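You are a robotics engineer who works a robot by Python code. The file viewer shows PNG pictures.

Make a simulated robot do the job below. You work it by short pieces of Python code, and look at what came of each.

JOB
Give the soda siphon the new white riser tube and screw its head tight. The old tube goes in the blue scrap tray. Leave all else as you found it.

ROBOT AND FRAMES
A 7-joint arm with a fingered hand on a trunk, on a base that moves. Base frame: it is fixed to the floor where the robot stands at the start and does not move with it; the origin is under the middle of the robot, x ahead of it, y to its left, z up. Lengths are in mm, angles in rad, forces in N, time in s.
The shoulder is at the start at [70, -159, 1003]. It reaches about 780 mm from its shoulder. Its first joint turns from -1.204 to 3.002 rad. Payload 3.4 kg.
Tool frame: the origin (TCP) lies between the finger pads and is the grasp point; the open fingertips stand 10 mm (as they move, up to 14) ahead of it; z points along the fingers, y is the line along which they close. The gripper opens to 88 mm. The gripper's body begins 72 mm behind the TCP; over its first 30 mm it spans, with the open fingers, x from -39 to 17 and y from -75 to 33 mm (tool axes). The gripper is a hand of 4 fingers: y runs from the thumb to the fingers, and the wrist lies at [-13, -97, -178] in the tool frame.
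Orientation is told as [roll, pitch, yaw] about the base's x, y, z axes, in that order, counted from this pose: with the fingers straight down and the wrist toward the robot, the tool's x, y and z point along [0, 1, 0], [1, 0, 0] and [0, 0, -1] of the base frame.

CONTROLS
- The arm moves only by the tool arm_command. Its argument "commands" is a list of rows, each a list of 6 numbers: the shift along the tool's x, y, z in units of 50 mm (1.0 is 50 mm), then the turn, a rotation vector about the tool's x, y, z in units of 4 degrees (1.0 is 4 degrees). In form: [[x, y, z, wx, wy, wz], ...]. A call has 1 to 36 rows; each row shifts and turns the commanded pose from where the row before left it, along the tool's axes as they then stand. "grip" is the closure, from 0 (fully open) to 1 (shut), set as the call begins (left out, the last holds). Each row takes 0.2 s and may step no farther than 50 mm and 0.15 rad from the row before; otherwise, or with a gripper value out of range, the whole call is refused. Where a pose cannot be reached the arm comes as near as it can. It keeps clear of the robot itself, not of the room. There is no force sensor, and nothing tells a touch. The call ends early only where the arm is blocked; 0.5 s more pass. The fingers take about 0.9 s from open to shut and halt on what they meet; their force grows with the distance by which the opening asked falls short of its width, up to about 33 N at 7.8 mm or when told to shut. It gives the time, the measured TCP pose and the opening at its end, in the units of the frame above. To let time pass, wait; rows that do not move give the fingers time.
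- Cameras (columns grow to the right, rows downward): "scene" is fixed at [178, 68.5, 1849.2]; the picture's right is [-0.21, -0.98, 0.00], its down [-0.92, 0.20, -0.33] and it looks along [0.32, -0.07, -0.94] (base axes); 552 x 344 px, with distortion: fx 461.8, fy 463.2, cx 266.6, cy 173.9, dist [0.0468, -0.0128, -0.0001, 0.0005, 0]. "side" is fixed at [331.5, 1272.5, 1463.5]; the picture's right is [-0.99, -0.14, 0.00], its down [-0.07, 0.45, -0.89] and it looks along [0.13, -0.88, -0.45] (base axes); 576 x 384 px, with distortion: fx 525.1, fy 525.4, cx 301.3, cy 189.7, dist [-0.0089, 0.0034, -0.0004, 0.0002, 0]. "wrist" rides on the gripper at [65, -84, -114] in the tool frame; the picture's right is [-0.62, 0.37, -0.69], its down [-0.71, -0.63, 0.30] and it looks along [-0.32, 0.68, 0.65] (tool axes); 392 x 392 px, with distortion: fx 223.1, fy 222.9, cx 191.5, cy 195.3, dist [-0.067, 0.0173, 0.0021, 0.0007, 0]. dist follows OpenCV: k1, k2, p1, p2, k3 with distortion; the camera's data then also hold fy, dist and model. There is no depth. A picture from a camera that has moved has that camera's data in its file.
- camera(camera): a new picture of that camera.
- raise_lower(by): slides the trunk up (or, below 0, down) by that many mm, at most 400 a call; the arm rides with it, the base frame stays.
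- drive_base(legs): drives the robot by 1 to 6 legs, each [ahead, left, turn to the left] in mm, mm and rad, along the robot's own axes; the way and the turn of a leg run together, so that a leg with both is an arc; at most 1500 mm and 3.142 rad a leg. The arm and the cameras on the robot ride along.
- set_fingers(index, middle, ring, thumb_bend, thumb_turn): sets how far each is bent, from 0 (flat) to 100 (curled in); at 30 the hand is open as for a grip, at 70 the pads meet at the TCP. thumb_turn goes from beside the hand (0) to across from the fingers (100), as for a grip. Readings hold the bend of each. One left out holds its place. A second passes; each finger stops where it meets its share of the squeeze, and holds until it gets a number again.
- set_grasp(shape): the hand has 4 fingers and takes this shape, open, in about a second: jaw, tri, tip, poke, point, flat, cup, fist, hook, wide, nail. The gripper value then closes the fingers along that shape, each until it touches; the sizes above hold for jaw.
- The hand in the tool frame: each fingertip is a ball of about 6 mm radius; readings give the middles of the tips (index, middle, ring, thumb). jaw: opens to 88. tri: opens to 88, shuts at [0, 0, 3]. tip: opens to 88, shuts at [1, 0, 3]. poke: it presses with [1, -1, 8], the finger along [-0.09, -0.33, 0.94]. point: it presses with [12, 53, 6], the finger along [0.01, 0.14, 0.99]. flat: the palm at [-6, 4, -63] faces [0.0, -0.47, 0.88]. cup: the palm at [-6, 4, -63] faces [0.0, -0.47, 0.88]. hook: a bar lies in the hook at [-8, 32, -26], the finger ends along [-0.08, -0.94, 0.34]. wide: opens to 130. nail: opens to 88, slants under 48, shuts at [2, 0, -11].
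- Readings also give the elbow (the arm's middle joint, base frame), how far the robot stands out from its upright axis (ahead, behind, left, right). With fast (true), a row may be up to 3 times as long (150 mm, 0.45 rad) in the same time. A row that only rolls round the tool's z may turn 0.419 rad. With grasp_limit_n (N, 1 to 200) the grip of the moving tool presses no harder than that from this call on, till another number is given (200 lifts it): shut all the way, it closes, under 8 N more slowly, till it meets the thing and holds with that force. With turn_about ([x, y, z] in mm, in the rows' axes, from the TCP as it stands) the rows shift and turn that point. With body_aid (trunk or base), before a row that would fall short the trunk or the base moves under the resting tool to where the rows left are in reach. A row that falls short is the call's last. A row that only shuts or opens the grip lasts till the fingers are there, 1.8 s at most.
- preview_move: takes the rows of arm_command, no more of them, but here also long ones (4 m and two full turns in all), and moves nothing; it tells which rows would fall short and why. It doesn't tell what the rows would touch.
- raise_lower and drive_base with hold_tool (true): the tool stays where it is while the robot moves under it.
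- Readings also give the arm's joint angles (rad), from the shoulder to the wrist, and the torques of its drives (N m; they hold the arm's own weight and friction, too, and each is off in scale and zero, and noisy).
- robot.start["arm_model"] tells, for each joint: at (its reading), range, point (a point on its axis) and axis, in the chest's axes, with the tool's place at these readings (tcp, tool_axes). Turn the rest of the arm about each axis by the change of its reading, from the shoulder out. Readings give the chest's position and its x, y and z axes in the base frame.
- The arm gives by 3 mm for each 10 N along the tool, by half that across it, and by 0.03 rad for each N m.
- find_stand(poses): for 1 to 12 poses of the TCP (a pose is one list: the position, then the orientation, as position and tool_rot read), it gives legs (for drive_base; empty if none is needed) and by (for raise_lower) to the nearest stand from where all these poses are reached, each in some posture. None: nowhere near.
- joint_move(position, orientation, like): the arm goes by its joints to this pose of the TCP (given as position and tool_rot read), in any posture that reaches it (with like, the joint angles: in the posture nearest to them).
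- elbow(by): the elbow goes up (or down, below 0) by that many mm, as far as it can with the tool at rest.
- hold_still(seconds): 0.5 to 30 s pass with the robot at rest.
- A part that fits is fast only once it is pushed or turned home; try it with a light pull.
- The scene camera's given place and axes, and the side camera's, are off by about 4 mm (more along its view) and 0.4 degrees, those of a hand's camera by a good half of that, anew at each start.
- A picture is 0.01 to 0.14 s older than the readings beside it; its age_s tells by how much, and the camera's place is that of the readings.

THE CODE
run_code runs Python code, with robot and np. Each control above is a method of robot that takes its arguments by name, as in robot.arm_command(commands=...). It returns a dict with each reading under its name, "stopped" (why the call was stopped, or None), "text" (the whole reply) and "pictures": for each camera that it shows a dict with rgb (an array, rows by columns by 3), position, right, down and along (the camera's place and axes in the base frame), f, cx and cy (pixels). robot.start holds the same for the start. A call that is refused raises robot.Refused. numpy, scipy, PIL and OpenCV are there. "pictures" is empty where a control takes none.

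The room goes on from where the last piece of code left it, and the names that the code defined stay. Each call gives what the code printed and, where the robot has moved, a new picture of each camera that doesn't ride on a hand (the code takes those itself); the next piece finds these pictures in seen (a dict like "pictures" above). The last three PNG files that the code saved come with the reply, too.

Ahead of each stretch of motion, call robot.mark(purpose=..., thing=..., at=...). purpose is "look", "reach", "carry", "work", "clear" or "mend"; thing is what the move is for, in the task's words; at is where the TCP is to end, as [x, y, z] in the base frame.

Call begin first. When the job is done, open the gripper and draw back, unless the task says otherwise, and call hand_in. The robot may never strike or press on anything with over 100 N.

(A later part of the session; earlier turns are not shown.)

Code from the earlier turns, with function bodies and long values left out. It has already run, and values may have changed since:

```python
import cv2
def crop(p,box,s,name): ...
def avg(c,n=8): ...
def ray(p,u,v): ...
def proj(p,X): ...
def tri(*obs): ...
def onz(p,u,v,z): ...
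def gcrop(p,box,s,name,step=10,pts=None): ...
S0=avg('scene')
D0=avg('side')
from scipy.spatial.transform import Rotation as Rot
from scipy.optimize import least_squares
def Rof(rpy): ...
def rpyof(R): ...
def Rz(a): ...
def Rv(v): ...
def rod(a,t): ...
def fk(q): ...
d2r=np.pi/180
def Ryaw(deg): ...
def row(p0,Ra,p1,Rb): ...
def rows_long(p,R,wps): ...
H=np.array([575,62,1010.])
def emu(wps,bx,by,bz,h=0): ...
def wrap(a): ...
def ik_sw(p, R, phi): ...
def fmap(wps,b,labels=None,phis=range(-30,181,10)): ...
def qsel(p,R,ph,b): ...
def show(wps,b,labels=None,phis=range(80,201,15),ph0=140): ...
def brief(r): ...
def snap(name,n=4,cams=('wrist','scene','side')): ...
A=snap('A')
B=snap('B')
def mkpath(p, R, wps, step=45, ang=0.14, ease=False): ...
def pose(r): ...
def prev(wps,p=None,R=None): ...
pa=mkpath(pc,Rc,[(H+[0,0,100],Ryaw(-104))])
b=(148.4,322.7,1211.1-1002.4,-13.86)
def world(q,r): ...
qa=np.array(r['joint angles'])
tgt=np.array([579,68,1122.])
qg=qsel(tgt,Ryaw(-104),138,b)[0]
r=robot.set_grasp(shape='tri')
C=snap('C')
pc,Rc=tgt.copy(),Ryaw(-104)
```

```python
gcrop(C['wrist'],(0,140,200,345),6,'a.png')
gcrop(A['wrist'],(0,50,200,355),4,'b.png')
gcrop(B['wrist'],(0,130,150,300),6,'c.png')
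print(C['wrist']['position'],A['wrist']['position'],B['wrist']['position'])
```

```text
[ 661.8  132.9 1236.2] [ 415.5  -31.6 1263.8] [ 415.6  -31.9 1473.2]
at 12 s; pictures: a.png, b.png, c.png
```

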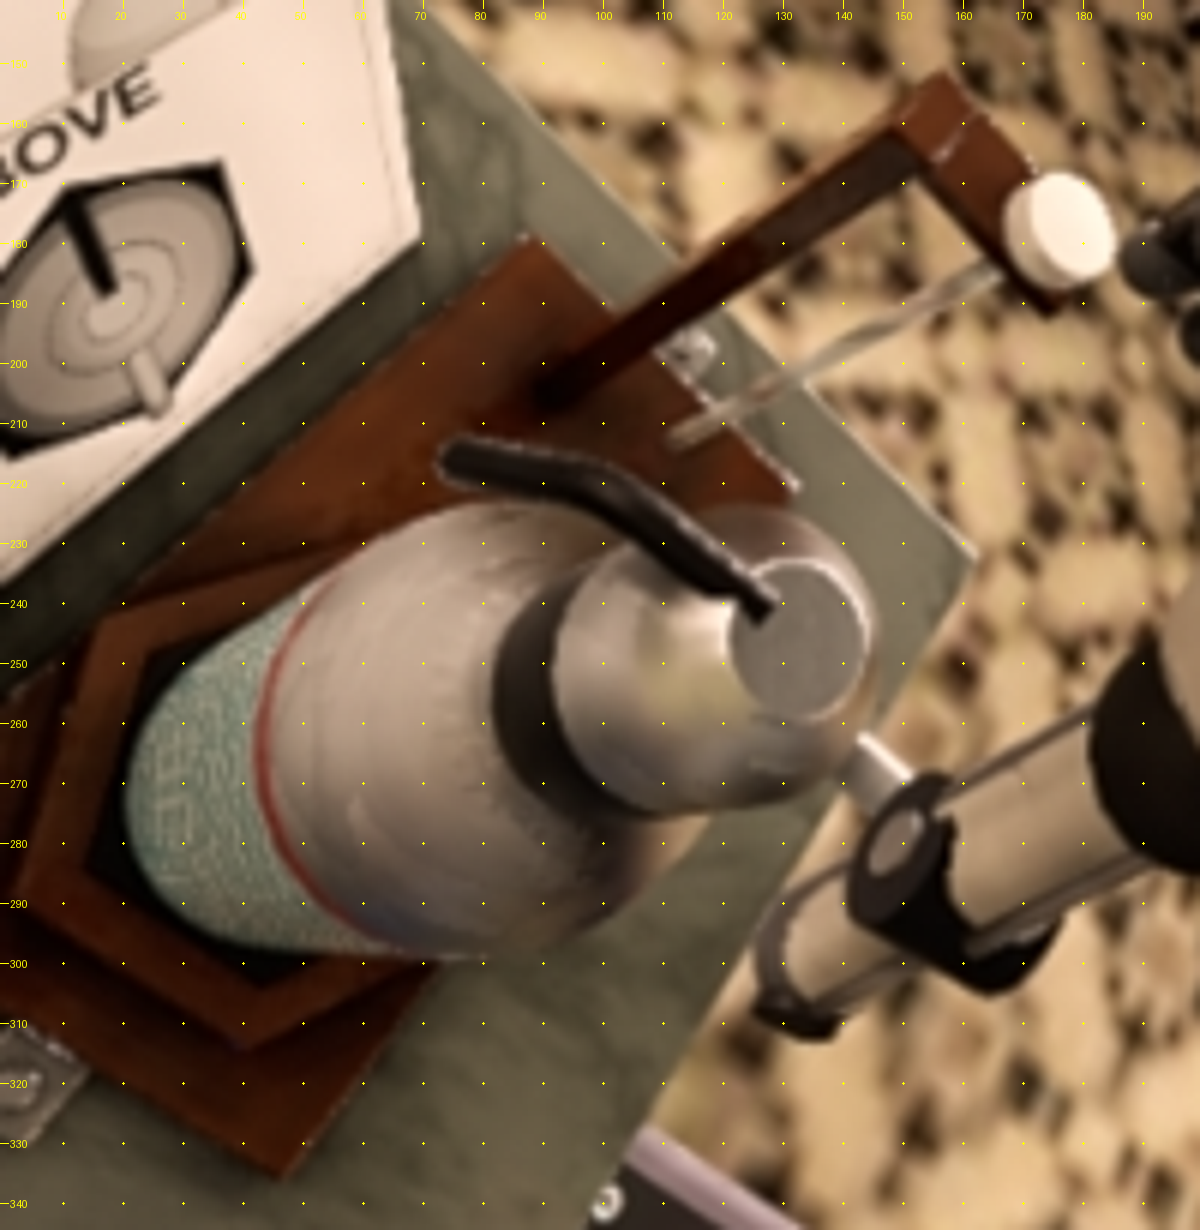

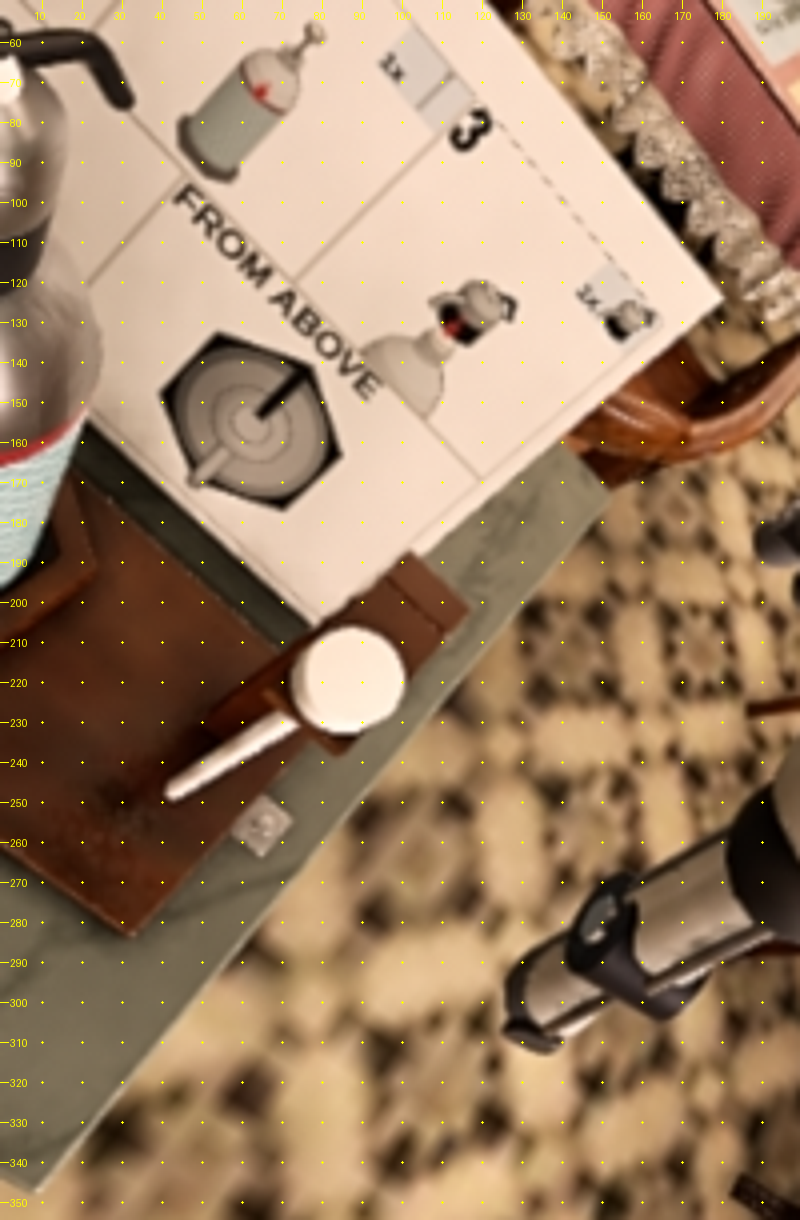

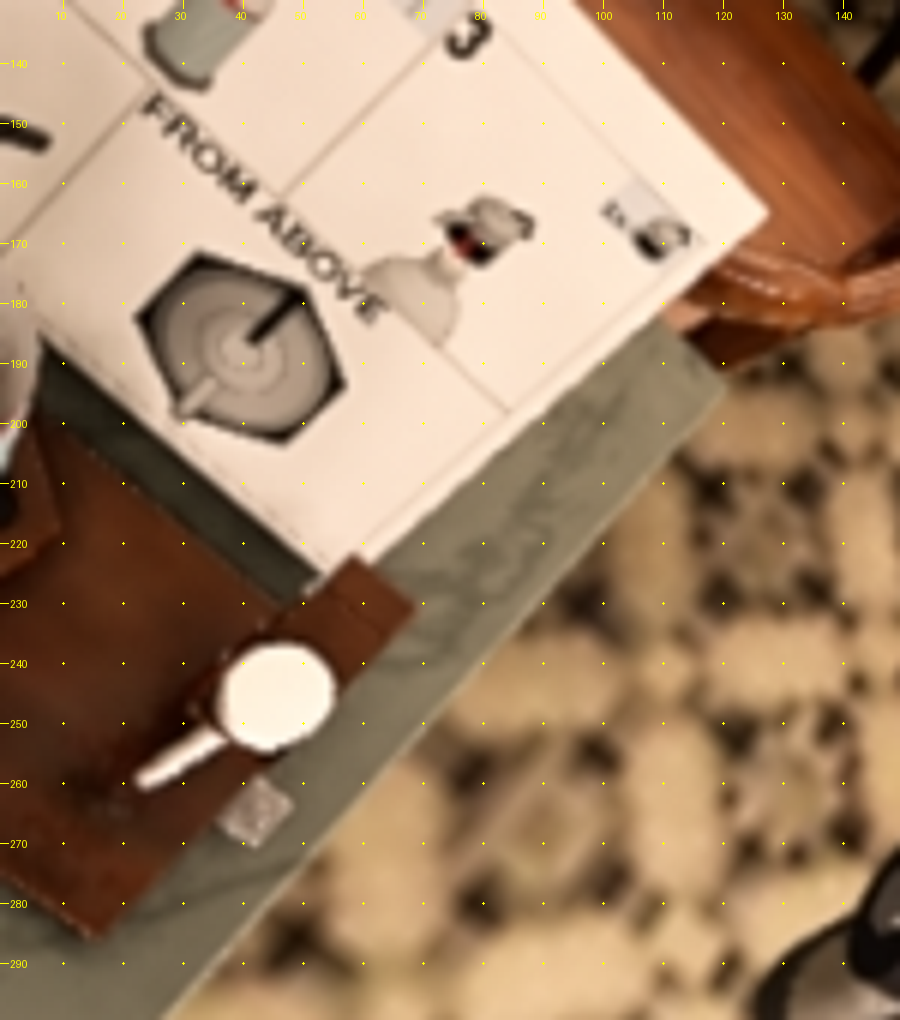

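```python
V={'S':S0,'D':D0,'A':A['wrist'],'B':B['wrist'],'C':C['wrist']}
OBS={
'tubetop':dict(S=(310.2,143.2),D=(304.5,115.5),A=(87.3,218.8),B=(46.2,245.3),C=(177.3,177.5)),
'headtop':dict(S=(225.7,119.5),D=(273.3,112.8),C=(132.5,246)),
'cardTR':dict(S=(310.7,26),D=(218,102.5),A=(180.3,124),B=(127.8,165),C=(46.7,21.3)),
'postBL':dict(S=(302.8,121.5),A=(102,187),B=(58.5,221.5),C=(147.5,160)),
'postBR':dict(S=(316.5,121.3),A=(117,201.5),B=(69,231),C=(156.8,151)),
'boardFR':dict(S=(315.7,204.5),D=(325.5,196.5),A=(32.5,283),B=(15,286),C=(132.5,220.7)),
'boardFL':dict(S=(201.3,202.3),D=(288.5,243.8),C=(46,335.5)),
'tableFR':dict(S=(335,245),D=(362,198),A=(8.5,347),C=(162.5,232)),
'hexUR':dict(S=(277.3,108.7),A=(85,163),B=(57.3,193.5),C=(36.5,166.3)),
'hexLR':dict(S=(277.3,125),A=(70.3,177),B=(47,203.5),C=(42,184.5)),
'hexT':dict(S=(260,99.7),A=(77,141),B=(50.5,177),C=(10.3,170.5)),
'boltR':dict(S=(320,176.5),A=(65,256),B=(42,264.7),C=(114.5,197.7)),
'boltL':dict(S=(198,174),D=(259,242),C=(2.5,321)),
'tubebot':dict(S=(302.4,180.5),A=(42.5,248),B=(23.5,259.7),C=(112,213)),
'levertip':dict(S=(228.7,103.6),D=(254.3,123),A=(30.5,74.5),B=(6,153),C=(75,216)),
'cardTL':dict(S=(117,22.5),D=(124.5,154)),'cardBL':dict(S=(141,136),D=(192,266.5)),
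'lab1':dict(S=(90.5,174),D=(207,305.5)),'lab2':dict(S=(144,186.5),D=(249.5,273)),'lab3':dict(S=(138.5,202),D=(263,280)),'lab4':dict(S=(84.5,189),D=(221,313.5)),
}
def corr(p,x):
    M=np.stack([p['right'],p['down'],p['along']],1);u,s,vt=np.linalg.svd(M);M=u@vt
    q=dict(p);q['position']=p['position']+M@x[:3];M2=M@Rv(x[3:6])
    q['right'],q['down'],q['along']=M2.T;return q
CAL={}
def bundle():
    names=list(OBS);wv=[k for k in V if k not in 'SD']
    X0=np.array([tri(*[(V[k],*uv) for k,uv in OBS[n].items()])[0] for n in names])
    def un(x):
        cs={'S':corr(V['S'],x[0:6]),'D':corr(V['D'],x[6:12])}
        for i,k in enumerate(wv): cs[k]=corr(V[k],x[12:18]+x[18+6*i:24+6*i])
        return cs,x[18+6*len(wv):].reshape(-1,3)
    def f(x):
        cs,X=un(x);res=[]
        for n,P_ in zip(names,X):
            for k,uv in OBS[n].items(): res+=list((proj(cs[k],P_)[0]-uv)/0.5)
        sg=np.array([4,4,6,.007,.007,.007]*2+[2.3,2.3,3,.004,.004,.004]+[.5,.5,.5,.002,.002,.002]*len(wv))
        return np.r_[res,x[:len(sg)]/sg]
    x0=np.r_[np.zeros(18+6*len(wv)),X0.ravel()]
    so=least_squares(f,x0,loss='soft_l1',x_scale=np.r_[[1,1,1,.002,.002,.002]*(3+len(wv)),np.ones(X0.size)])
    cs,X=un(so.x);CAL.update(scene=so.x[:6],side=so.x[6:12],wrist=so.x[12:18])
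    cov=np.sqrt(np.diag(np.linalg.inv(so.jac.T@so.jac)))
    for k in CAL: print(k,CAL[k][:3].round(1),(CAL[k][3:]/d2r).round(2))
    for i,(n,P_) in enumerate(zip(names,X)): print(n,P_.round(1),cov[18+6*len(wv)+3*i:][:3].round(1),{k:round(float(np.linalg.norm(proj(cs[k],P_)[0]-uv)),1) for k,uv in OBS[n].items()})
    return cs,dict(zip(names,X))
cs,XP=bundle()
```

```text
scene [-0.  -0.8  3.9] [ 0.15 -0.35 -0.07]
side [-0.   1.6  0.8] [-0.01  0.19 -0.09]
wrist [ 0.9  3.6 -3.3] [-0.19  0.14 -0.16]
tubetop [517.5 -89.6 994.3] [1.1 1.  3.6] {'S': 0.6, 'D': 0.1, 'A': 0.2, 'B': 0.7, 'C': 0.1}
headtop [ 573.8   66.9 1051.7] [1.1 1.1 3.3] {'S': 0.6, 'D': 0.4, 'C': 0.1}
cardTR [ 779.1 -154.3 1000.8] [1.4 1.5 3.8] {'S': 0.4, 'D': 0.7, 'A': 0.2, 'B': 0.3, 'C': 0.4}
postBL [571.3 -87.9 984.2] [1.1 1.  3.6] {'S': 0.4, 'A': 0.1, 'B': 0.1, 'C': 0.5}
postBR [ 564.1 -115.2  985.3] [1.1 1.1 3.6] {'S': 0.1, 'A': 0.1, 'B': 0.4, 'C': 0.2}
boardFR [ 454.4 -109.7  739.7] [1.5 1.5 4.7] {'S': 0.1, 'D': 0.5, 'A': 0.3, 'B': 0.5, 'C': 0.3}
boardFL [521.7 167.  740.8] [1.7 1.6 4.3] {'S': 0.6, 'D': 0.4, 'C': 0.5}
tableFR [ 350.5 -131.9  729.7] [2.  1.8 4.8] {'S': 0.6, 'D': 0.9, 'A': 0.9, 'C': 0.5}
hexUR [692.1 -64.  819.7] [1.3 1.3 4.6] {'S': 0.0, 'A': 0.0, 'B': 0.0, 'C': 0.0}
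hexLR [668.6 -58.8 776.2] [1.3 1.4 4.9] {'S': 0.3, 'A': 0.3, 'B': 0.2, 'C': 0.1}
hexT [714.4 -25.6 839.3] [1.3 1.3 4.6] {'S': 0.3, 'A': 0.5, 'B': 0.2, 'C': 0.2}
boltR [ 522.7 -138.4  741. ] [1.4 1.6 5.2] {'S': 0.2, 'A': 0.3, 'B': 0.2, 'C': 0.2}
boltL [596.4 162.9 737.9] [1.5 1.6 4.2] {'S': 0.1, 'D': 0.8, 'C': 0.2}
tubebot [515.5 -90.3 758.1] [1.4 1.4 5. ] {'S': 0.5, 'A': 0.2, 'B': 0.3, 'C': 0.4}
levertip [ 625.4   54.3 1017. ] [0.9 1.  3.4] {'S': 0.1, 'D': 0.4, 'A': 0.4, 'B': 0.2, 'C': 0.4}
cardTL [ 877.4  254.1 1001.4] [2.  2.  3.6] {'S': 0.0, 'D': 0.0}
cardBL [732.5 290.8 736.8] [2.1 2.2 4.2] {'S': 0.2, 'D': 0.2}
lab1 [653.3 427.2 739.9] [2.1 2.4 4. ] {'S': 0.0, 'D': 0.0}
lab2 [591.2 299.9 739.9] [1.9 2.1 4. ] {'S': 0.1, 'D': 0.1}
lab3 [555.2 318.8 737.6] [1.9 2.2 4. ] {'S': 0.0, 'D': 0.0}
lab4 [617.5 445.8 738.2] [2.1 2.5 4. ] {'S': 0.0, 'D': 0.0}
at 12 s; pictures: none, as the robot has not moved
```

```python
def cc(p,c): return corr(p,CAL[c])
def tipsW(r):
    p,R=pose(r);return np.array(r['fingertips'])@R.T+p
def ball(p,X,rad,n=24):
    d=X-p['position'];d/=np.linalg.norm(d);a=np.cross(d,[0.1,0.2,1]);a/=np.linalg.norm(a);b_=np.cross(d,a)
    return proj(p,[X+rad*(np.cos(t)*a+np.sin(t)*b_) for t in np.linspace(0,2*np.pi,n,endpoint=False)])
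def ring(p,c,rad,n=36,ax=(0,0,1)):
    ax=np.array(ax,float);a=np.cross(ax,[0.3,1,0.01]);a/=np.linalg.norm(a);b_=np.cross(ax,a)
    return proj(p,[np.array(c)+rad*(np.cos(t)*a+np.sin(t)*b_) for t in np.linspace(0,2*np.pi,n,endpoint=False)])
T=tipsW(C['r']);print(T.round(1))
w=cc(C['wrist'],'wrist');d=cc(C['side'],'side')
gcrop(w,(110,160,240,325),7,'a.png',pts=np.vstack([ball(w,T[i],6) for i in (0,1,3)]))
hx,hy=573.8,66.9
gcrop(d,(245,45,310,150),11,'b.png',pts=np.vstack([ball(d,T[i],6,10) for i in (0,1,3)]+[ring(d,(hx,hy,z),rr,16) for z,rr in [(1051.7,11),(1006,24),(979,21.5)]]))
gcrop(w,(15,200,160,310),8,'c.png',pts=np.vstack([ring(w,(hx,hy,z),rr) for z,rr in [(1051.7,11),(1006,24),(979,21.5),(921,46)]]))
```

```text
[[ 573.7   20.4 1120.1]
 [ 560.    22.7 1119.1]
 [ 559.6   79.8 1163.3]
 [ 590.2  117.7 1121. ]]
at 12 s; pictures: a.png, b.png, c.png
```

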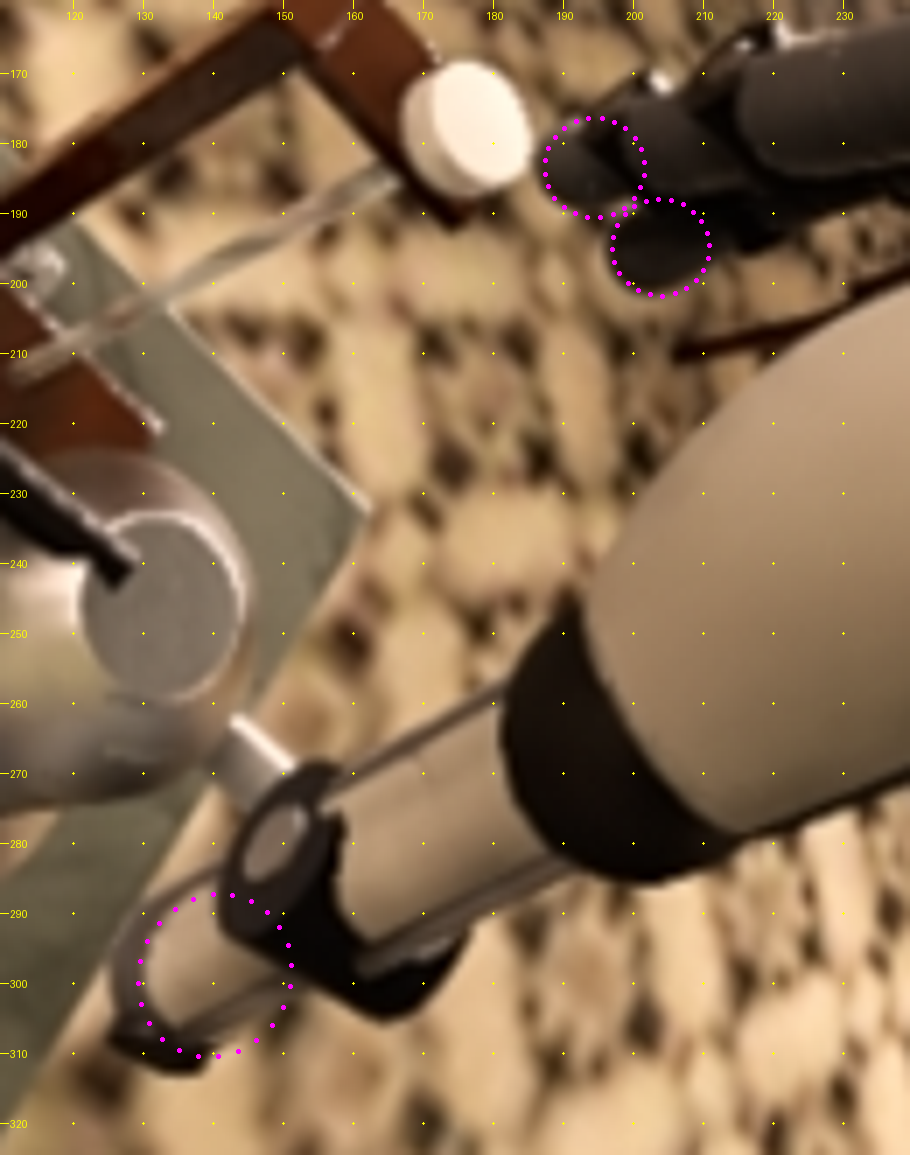

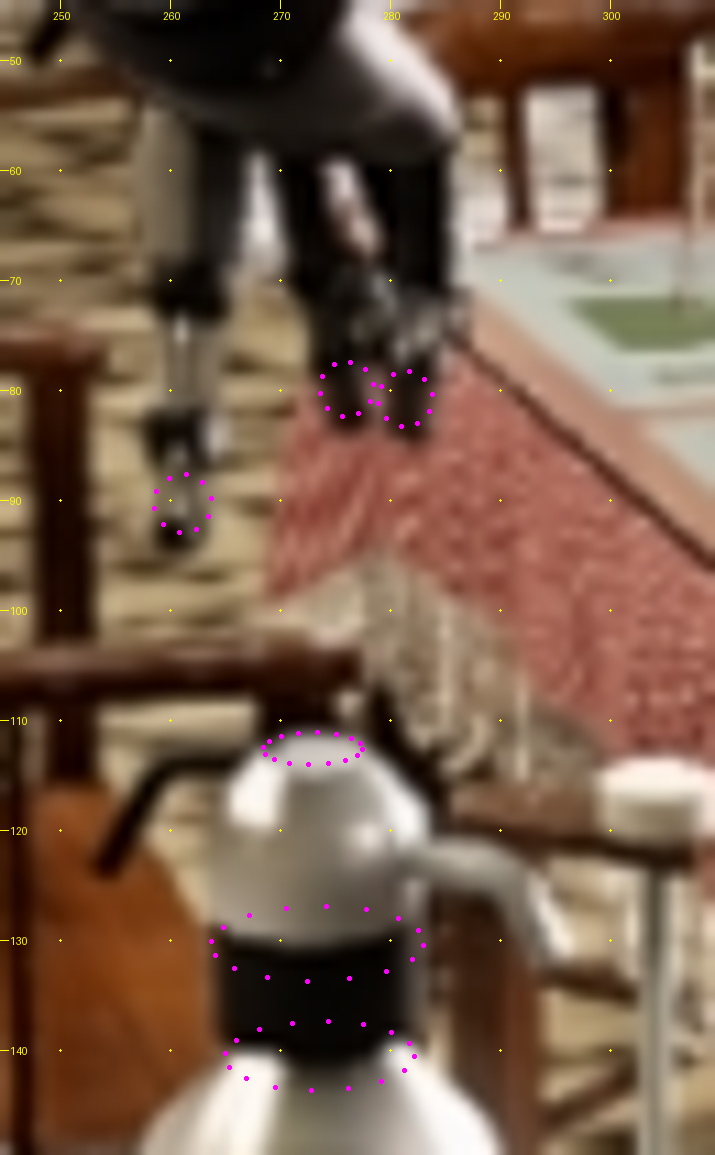

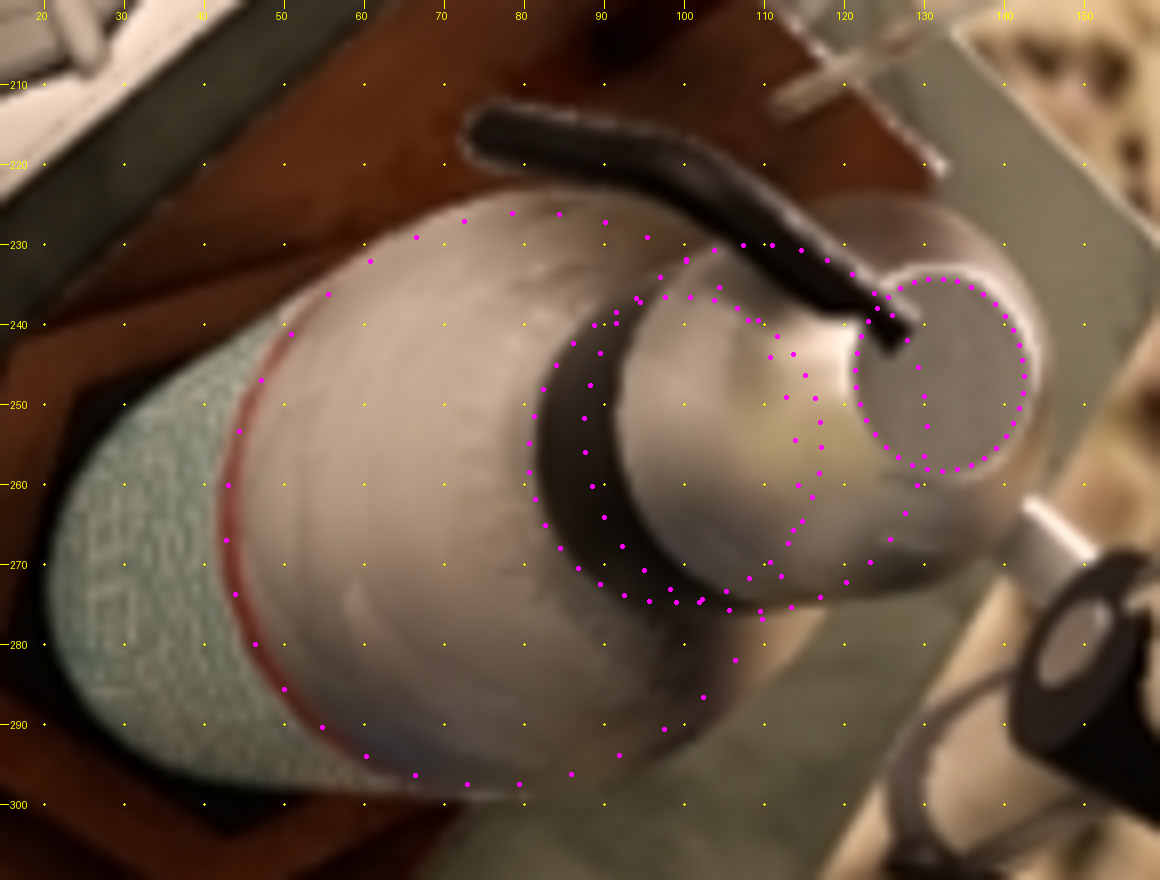

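```python
def send(poses,grip=None,lim=None,quiet=False,**kw):
    global pc,Rc,r
    for i in range(0,len(poses),36):
        ch=poses[i:i+36];a=dict(commands=rows_long(pc,Rc,ch),**kw)
        if grip is not None and i==0:a['grip']=float(grip)
        if lim is not None and i==0:a['grasp_limit_n']=lim
        r=robot.arm_command(**a);pc,Rc=np.array(ch[-1][0],float),ch[-1][1]
        if r['stopped'] or 'short' in r['text']: print('!!',r['text']);break
    p,R=pose(r)
    if not quiet:
        print('t',r['t'],'pos',r['position'],'rot',np.round(np.array(r['tool_rot'])/d2r,1).tolist(),'gap',r['finger_gap'],'dev',(p-pc).round(1),(Rot.from_matrix(R@Rc.T).as_rotvec()/d2r).round(1))
        print('   q',r['joint angles'],'tq',r['joint torques'],'chestz',r['chest position'][2])
    return r
def go(wps,**kw): return send(mkpath(pc,Rc,wps),**kw)
def grip(g,lim=None): return send([(pc,Rc)],grip=g,lim=lim)
HC=np.array([573.8,66.9]);off=np.array([-4.5,0,0])
def hp(yaw,z,c=None,o=None):
    R=Ryaw(yaw);c=HC if c is None else c;o=off if o is None else o
    return (np.array([c[0],c[1],z])-R@np.array([o[0],o[1],0]),R)
def circ(r,idx=(0,1,2,3),rad=None):
    T=np.array(r['fingertips'])[list(idx)]
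    f=lambda x:np.linalg.norm(T[:,:2]-x[:2],axis=1)-(x[2] if rad is None else rad)
    so=least_squares(f,[0,0,25.]);p,R=pose(r)
    print('tips',r['fingertips'],'\n circle',so.x.round(1),'res',so.fun.round(1),'world',(p+R@np.r_[so.x[:2],0]).round(1));return so.x
robot.mark(purpose='reach',thing='siphon head',at=list(hp(-104,1024)[0]))
r=robot.set_grasp(shape='jaw')
pc,Rc=pose(r)
go([hp(-104,1075),hp(-104,1024)+(26,)])
E=snap('E');E['r']=r
crop(E['wrist'],(60,120,330,340),4,'a.png')
crop(E['side'],(235,70,320,170),9,'b.png')
```

```text
t 14.0 pos [578.0, 65.0, 1024.3] rot [-0.1, -0.3, -104.0] gap 87.8 dev [-0.2 -0.8  0.3] [-0.3  0.2  0. ]
   q [2.231, 0.33, 0.681, 1.752, -1.311, -1.496, 2.628] tq [10.52, -0.02, 3.32, -1.89, -0.26, -0.31, 0.04] chestz 1212.0
at 14 s; pictures: scene, side, a.png, b.png
```

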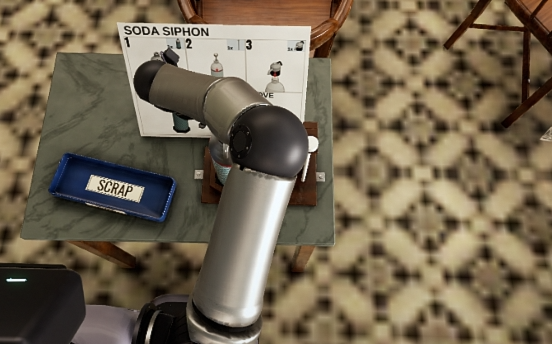

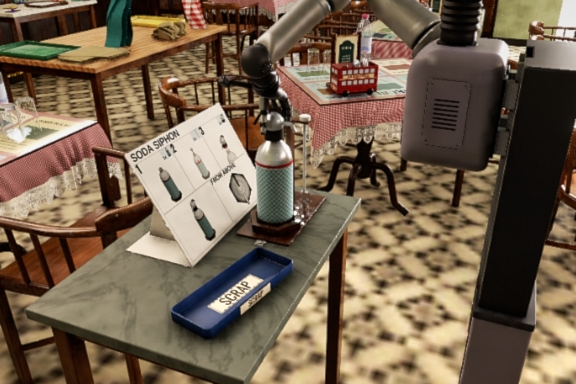

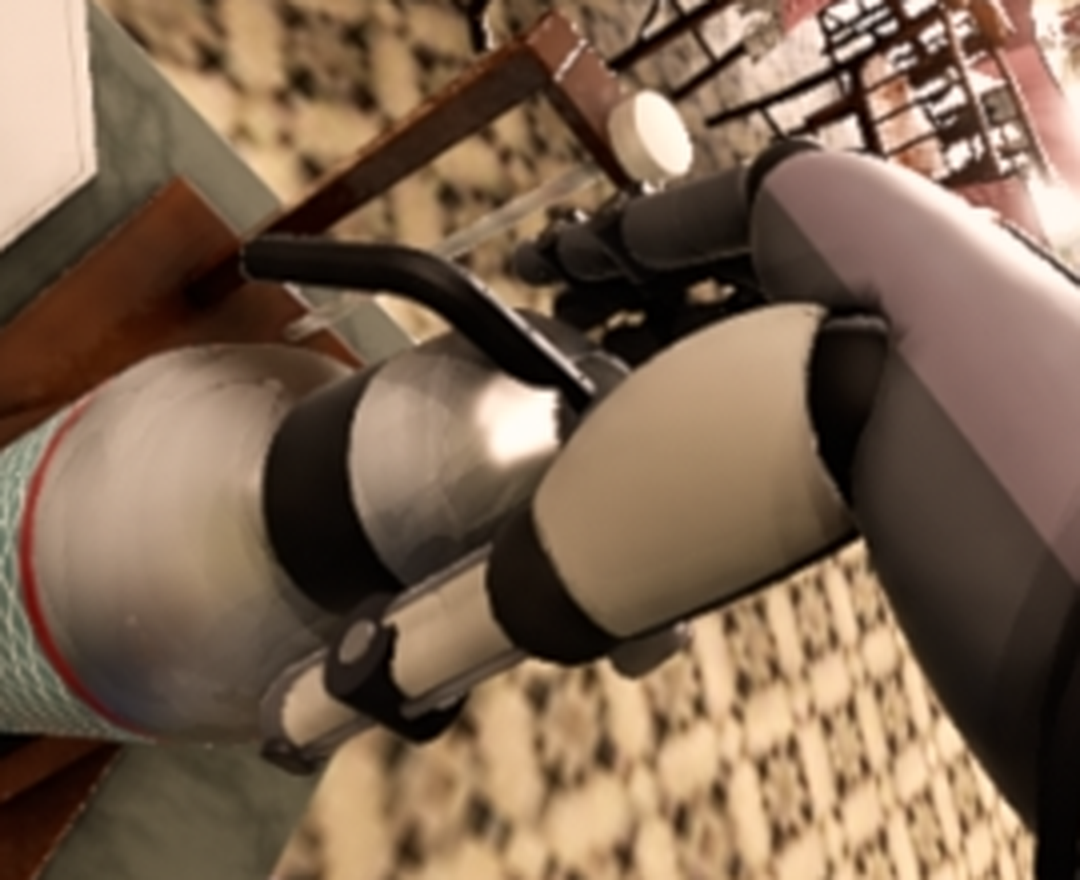

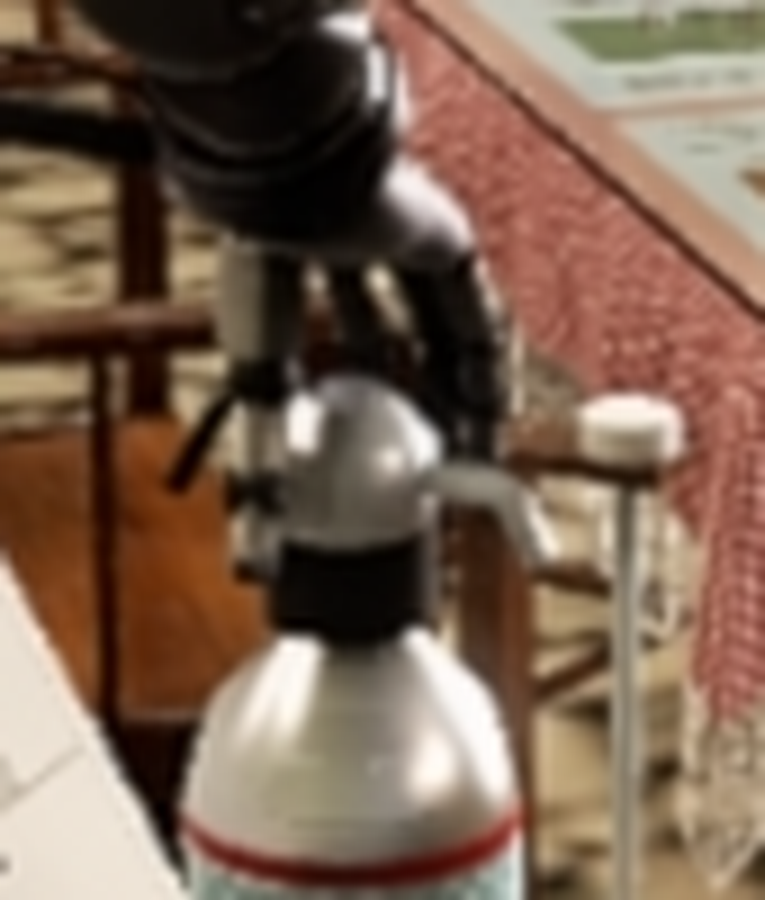

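```python
grip(1.0);print(r['bend']);circ(r)
F=snap('F');F['r']=r
w=cc(E['wrist'],'wrist')
gcrop(w,(60,160,240,320),6,'a.png',pts=np.vstack([ring(w,(*HC,z),rr) for z,rr in [(1052,11.5),(1014,23),(982,21.5),(922,46.5)]]))
crop(F['wrist'],(60,120,330,340),4,'b.png')
```

```text
t 16.5 pos [578.1, 65.8, 1025.0] rot [-0.1, -0.3, -104.0] gap 33.2 dev [-0.1 -0.   1. ] [-0.3  0.2  0. ]
   q [2.229, 0.33, 0.681, 1.752, -1.311, -1.496, 2.628] tq [11.26, 0.42, 2.73, -1.55, -0.22, -0.75, -0.02] chestz 1212.0
[53.0, 51.0, 57.0, 55.0, 100.0]
tips [[6.4, 24.7, 3.4], [-9.3, 27.0, 3.4], [-22.6, 20.3, 0.5], [0.6, -25.8, 1.9]] 
 circle [-4.8  0.5 26.8] res [-0.1  0.2 -0.1  0. ] world [ 573.4   66.5 1025. ]
at 17 s; pictures: scene, side, a.png, b.png
```

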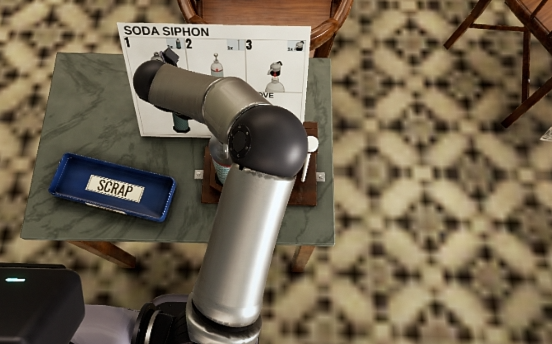

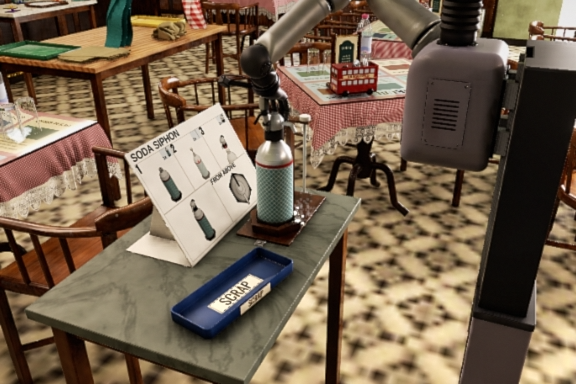

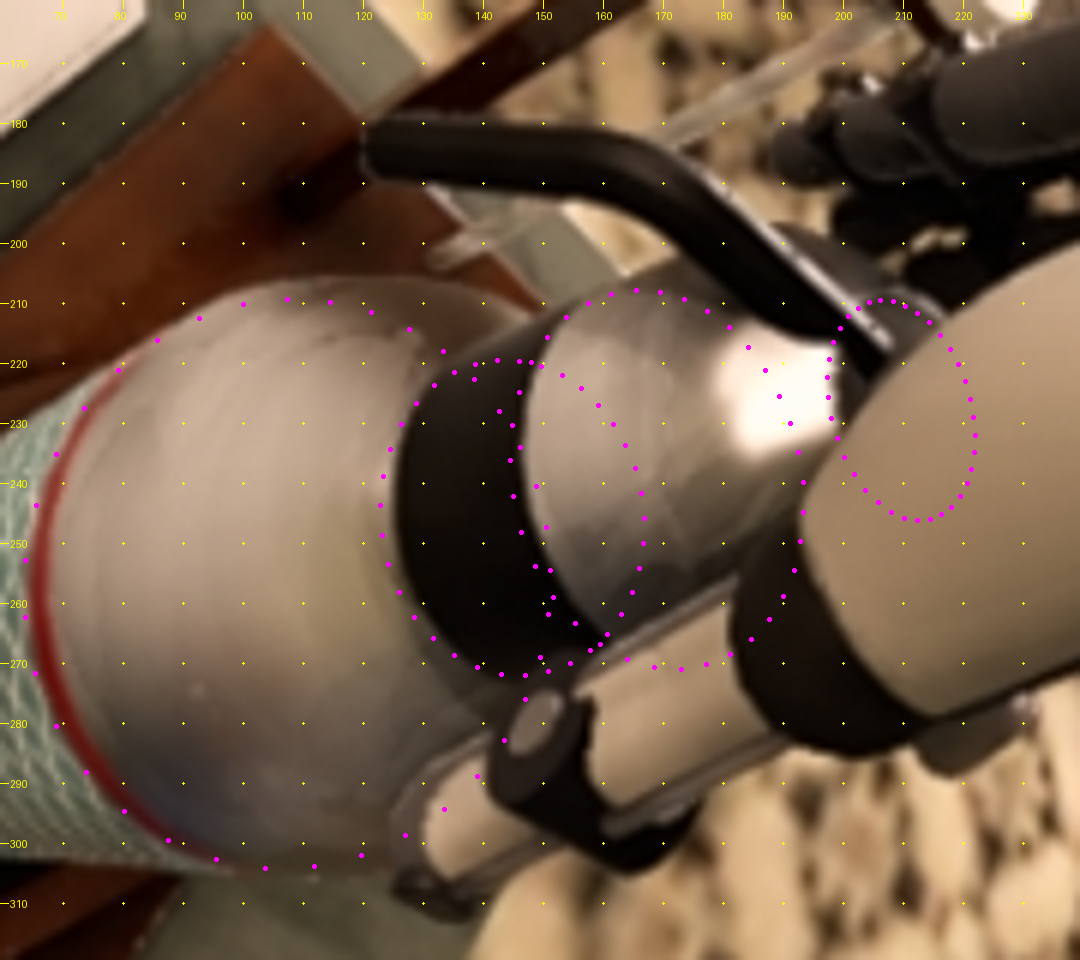

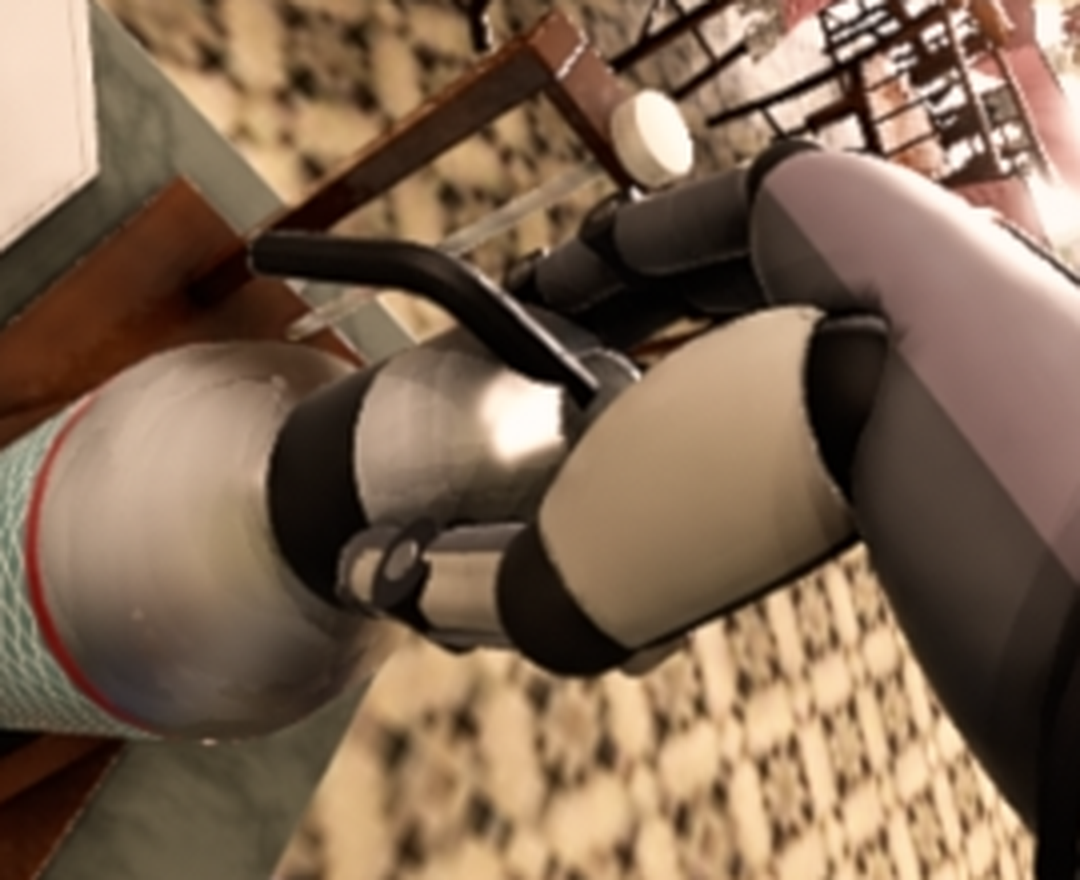

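```python
HC=np.array([573.6,66.9]);off=np.array([-4.7,0.2,0])
def turn(y0,y1,z0,z1,step=7.5):
    n=int(np.ceil(abs(y1-y0)/step))
    return [hp(y0+(y1-y0)*i/n,z0+(z1-z0)*i/n) for i in range(1,n+1)]
robot.mark(purpose='work',thing='siphon head',at=list(hp(76,1026)[0]))
send(turn(-104,-64,1024.3,1024.7,step=5));circ(r)
G=snap('G');G['r']=r
crop(G['wrist'],(60,120,330,340),4,'a.png')
crop(G['side'],(235,70,320,240),6,'b.png')
```

```text
t 18.7 pos [576.8, 68.7, 1025.2] rot [0.0, 0.0, -64.1] gap 32.3 dev [-0.9 -0.4  0.5] [ 0.   0.  -0.1]
   q [2.356, 0.473, 0.63, 2.056, -1.7, -1.227, 2.264] tq [8.61, -1.53, 3.03, -1.88, -0.02, -0.26, -0.12] chestz 1211.5
tips [[6.4, 24.7, 3.4], [-9.3, 27.0, 3.4], [-22.6, 20.3, 0.5], [0.6, -25.8, 1.9]] 
 circle [-4.8  0.5 26.8] res [-0.1  0.2 -0.1  0. ] world [ 572.7   66.2 1025.2]
at 19 s; pictures: scene, side, a.png, b.png
```

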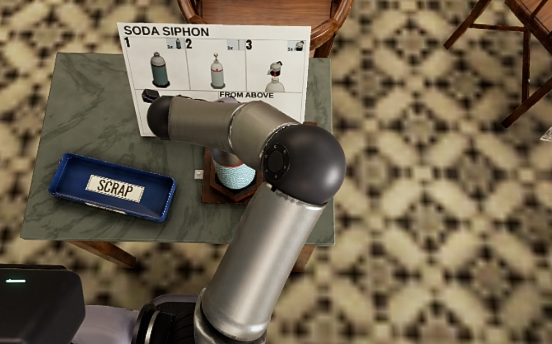

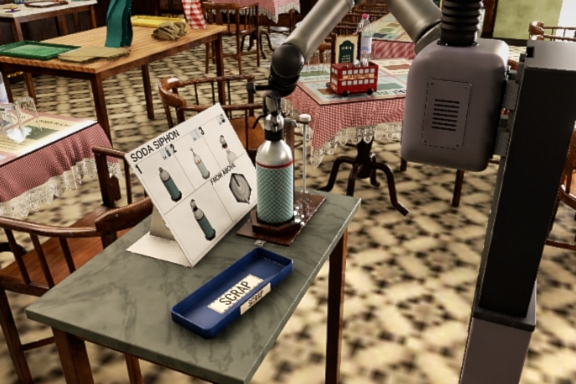

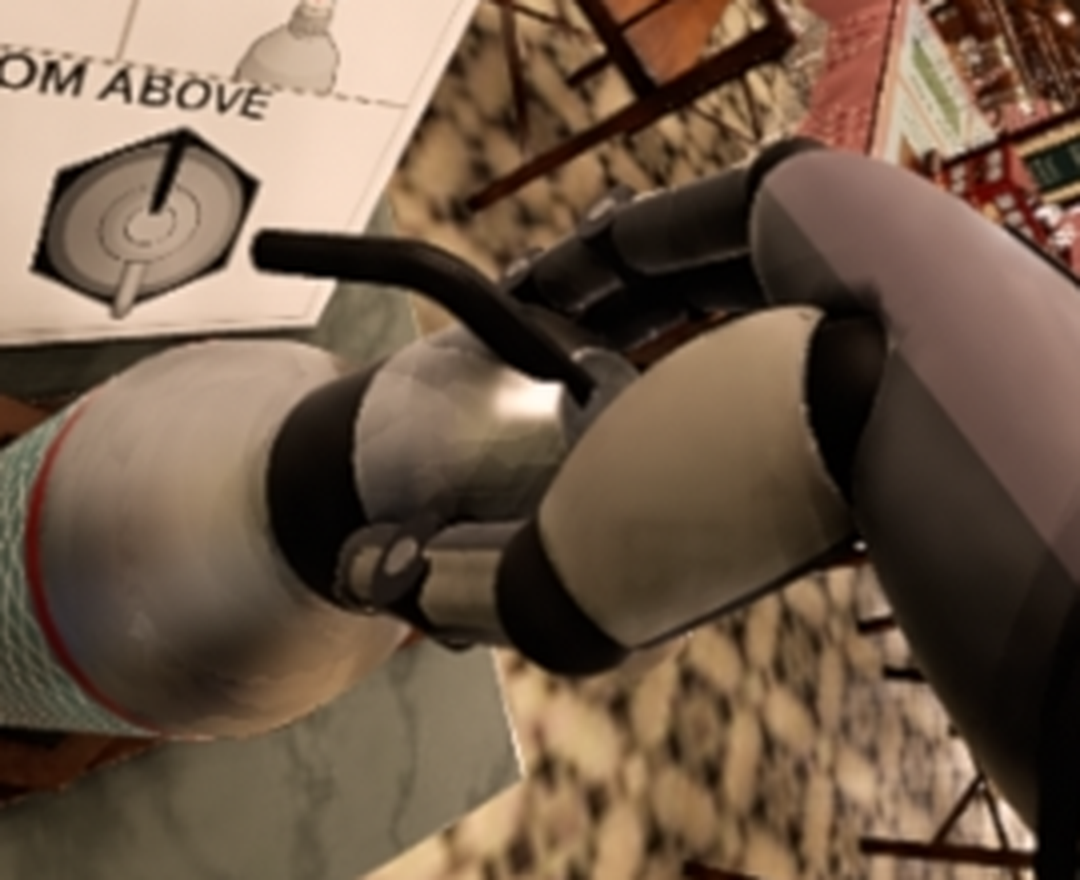

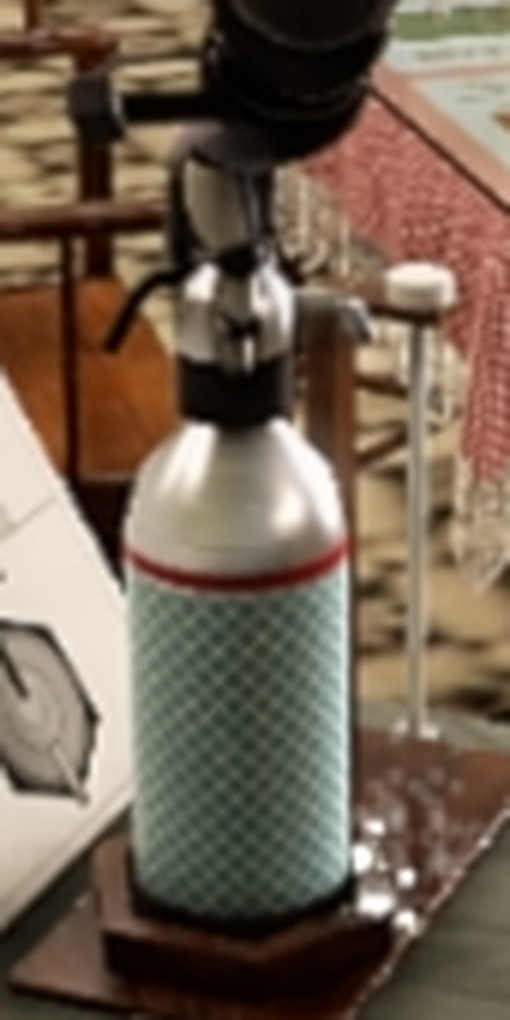

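```python
pa=turn(-64,76,1024.7,1026.3)
def ok(pa):
    t=robot.preview_move(commands=rows_long(pc,Rc,pa[:36]))['text'].split('\nfingertips')[0]
    if 'every row' not in t: print(t)
    return 'every row' in t
if ok(pa): send(pa);circ(r)
G2=snap('G2');G2['r']=r
crop(G2['wrist'],(0,120,330,340),3,'a.png')
crop(G2['side'],(235,70,320,240),6,'b.png')
```

```text
t 23.1 pos [568.8, 67.1, 1026.6] rot [-0.1, -0.1, 75.9] gap 31.1 dev [-0.2 -0.7  0.3] [ 0.1 -0.1 -0.1]
   q [2.068, 0.986, 0.894, 1.705, -0.695, -0.995, -1.25] tq [9.54, -3.09, 5.54, -1.29, 0.29, -0.21, -0.05] chestz 1211.4
tips [[7.1, 23.4, 3.5], [-9.3, 27.0, 3.4], [-22.1, 20.1, 0.0], [0.6, -25.8, 1.9]] 
 circle [-5.1  0.2 26.5] res [-0.3  0.6 -0.4  0.1] world [ 573.8   66.  1026.6]
at 23 s; pictures: scene, side, a.png, b.png
```

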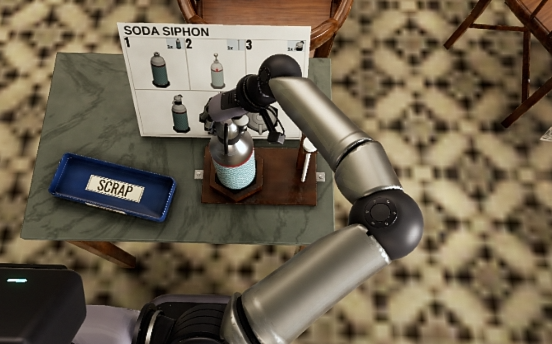

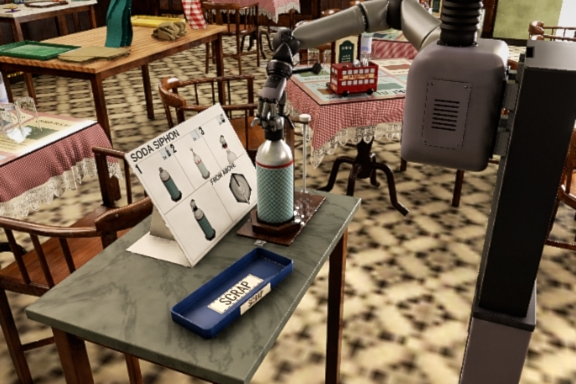

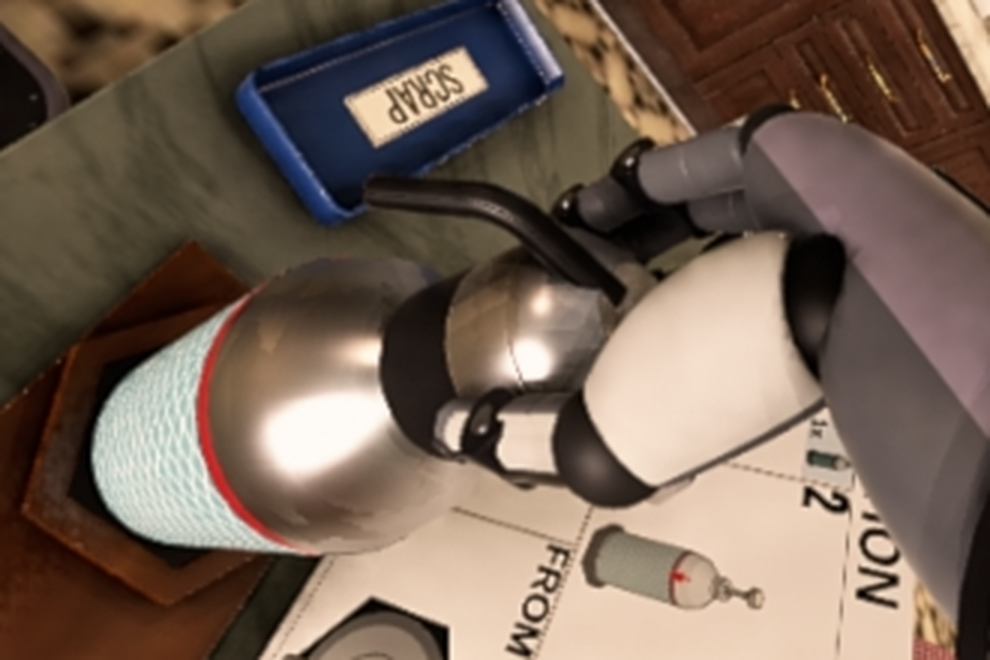

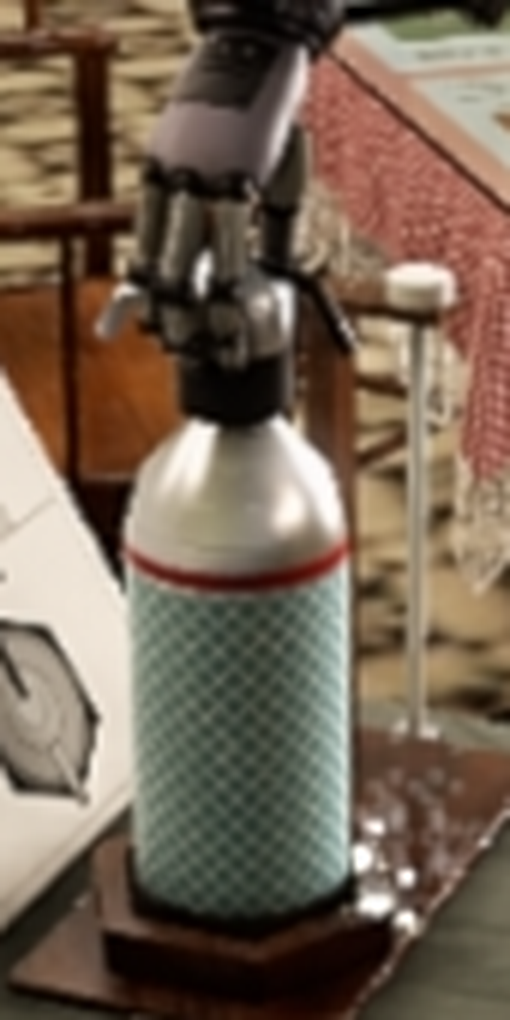

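```python
def shift(pa_,pb_,box):
    a=cv2.cvtColor(pa_['rgb'],cv2.COLOR_RGB2GRAY).astype(np.float32);b_=cv2.cvtColor(pb_['rgb'],cv2.COLOR_RGB2GRAY).astype(np.float32)
    x0,y0,x1,y1=box;M=np.array([[1,0,x0],[0,1,y0]],np.float32)
    try: c,M=cv2.findTransformECC(a[y0:y1,x0:x1].copy(),b_,M,cv2.MOTION_TRANSLATION,(3,100,1e-5),None,3)
    except Exception as e: return None
    return round(float(M[0,2]-x0),2),round(float(M[1,2]-y0),2),round(c,3)
BB=(257,153,291,175)
print('bottle vs start',shift(D0,F['side'],BB),shift(D0,G['side'],BB),shift(D0,G2['side'],BB))
send([hp(76,1028.3),hp(76,1030.3)])
G3=snap('G3');G3['r']=r
print('bottle',shift(G2['side'],G3['side'],BB),'ring in wrist',shift(G2['wrist'],G3['wrist'],(55,225,85,285)),'lever',shift(G2['wrist'],G3['wrist'],(135,175,185,200)))
crop(G3['wrist'],(0,120,330,340),3,'a.png')
```

```text
bottle vs start (0.43, -0.15, 0.931) (0.42, -0.22, 0.947) (0.48, -0.31, 0.937)
t 23.8 pos [569.8, 65.8, 1027.5] rot [0.1, -0.1, 75.9] gap 30.5 dev [ 0.8 -2.  -2.8] [ 0.1  0.  -0.1]
   q [2.07, 0.986, 0.894, 1.702, -0.693, -1.0, -1.25] tq [11.83, -3.09, 7.67, -1.9, 0.73, 0.17, -0.05] chestz 1211.2
bottle (0.11, -0.3, 0.992) ring in wrist (0.19, -0.23, 0.998) lever (-0.57, 0.42, 0.985)
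at 24 s; pictures: scene, side, a.png
```

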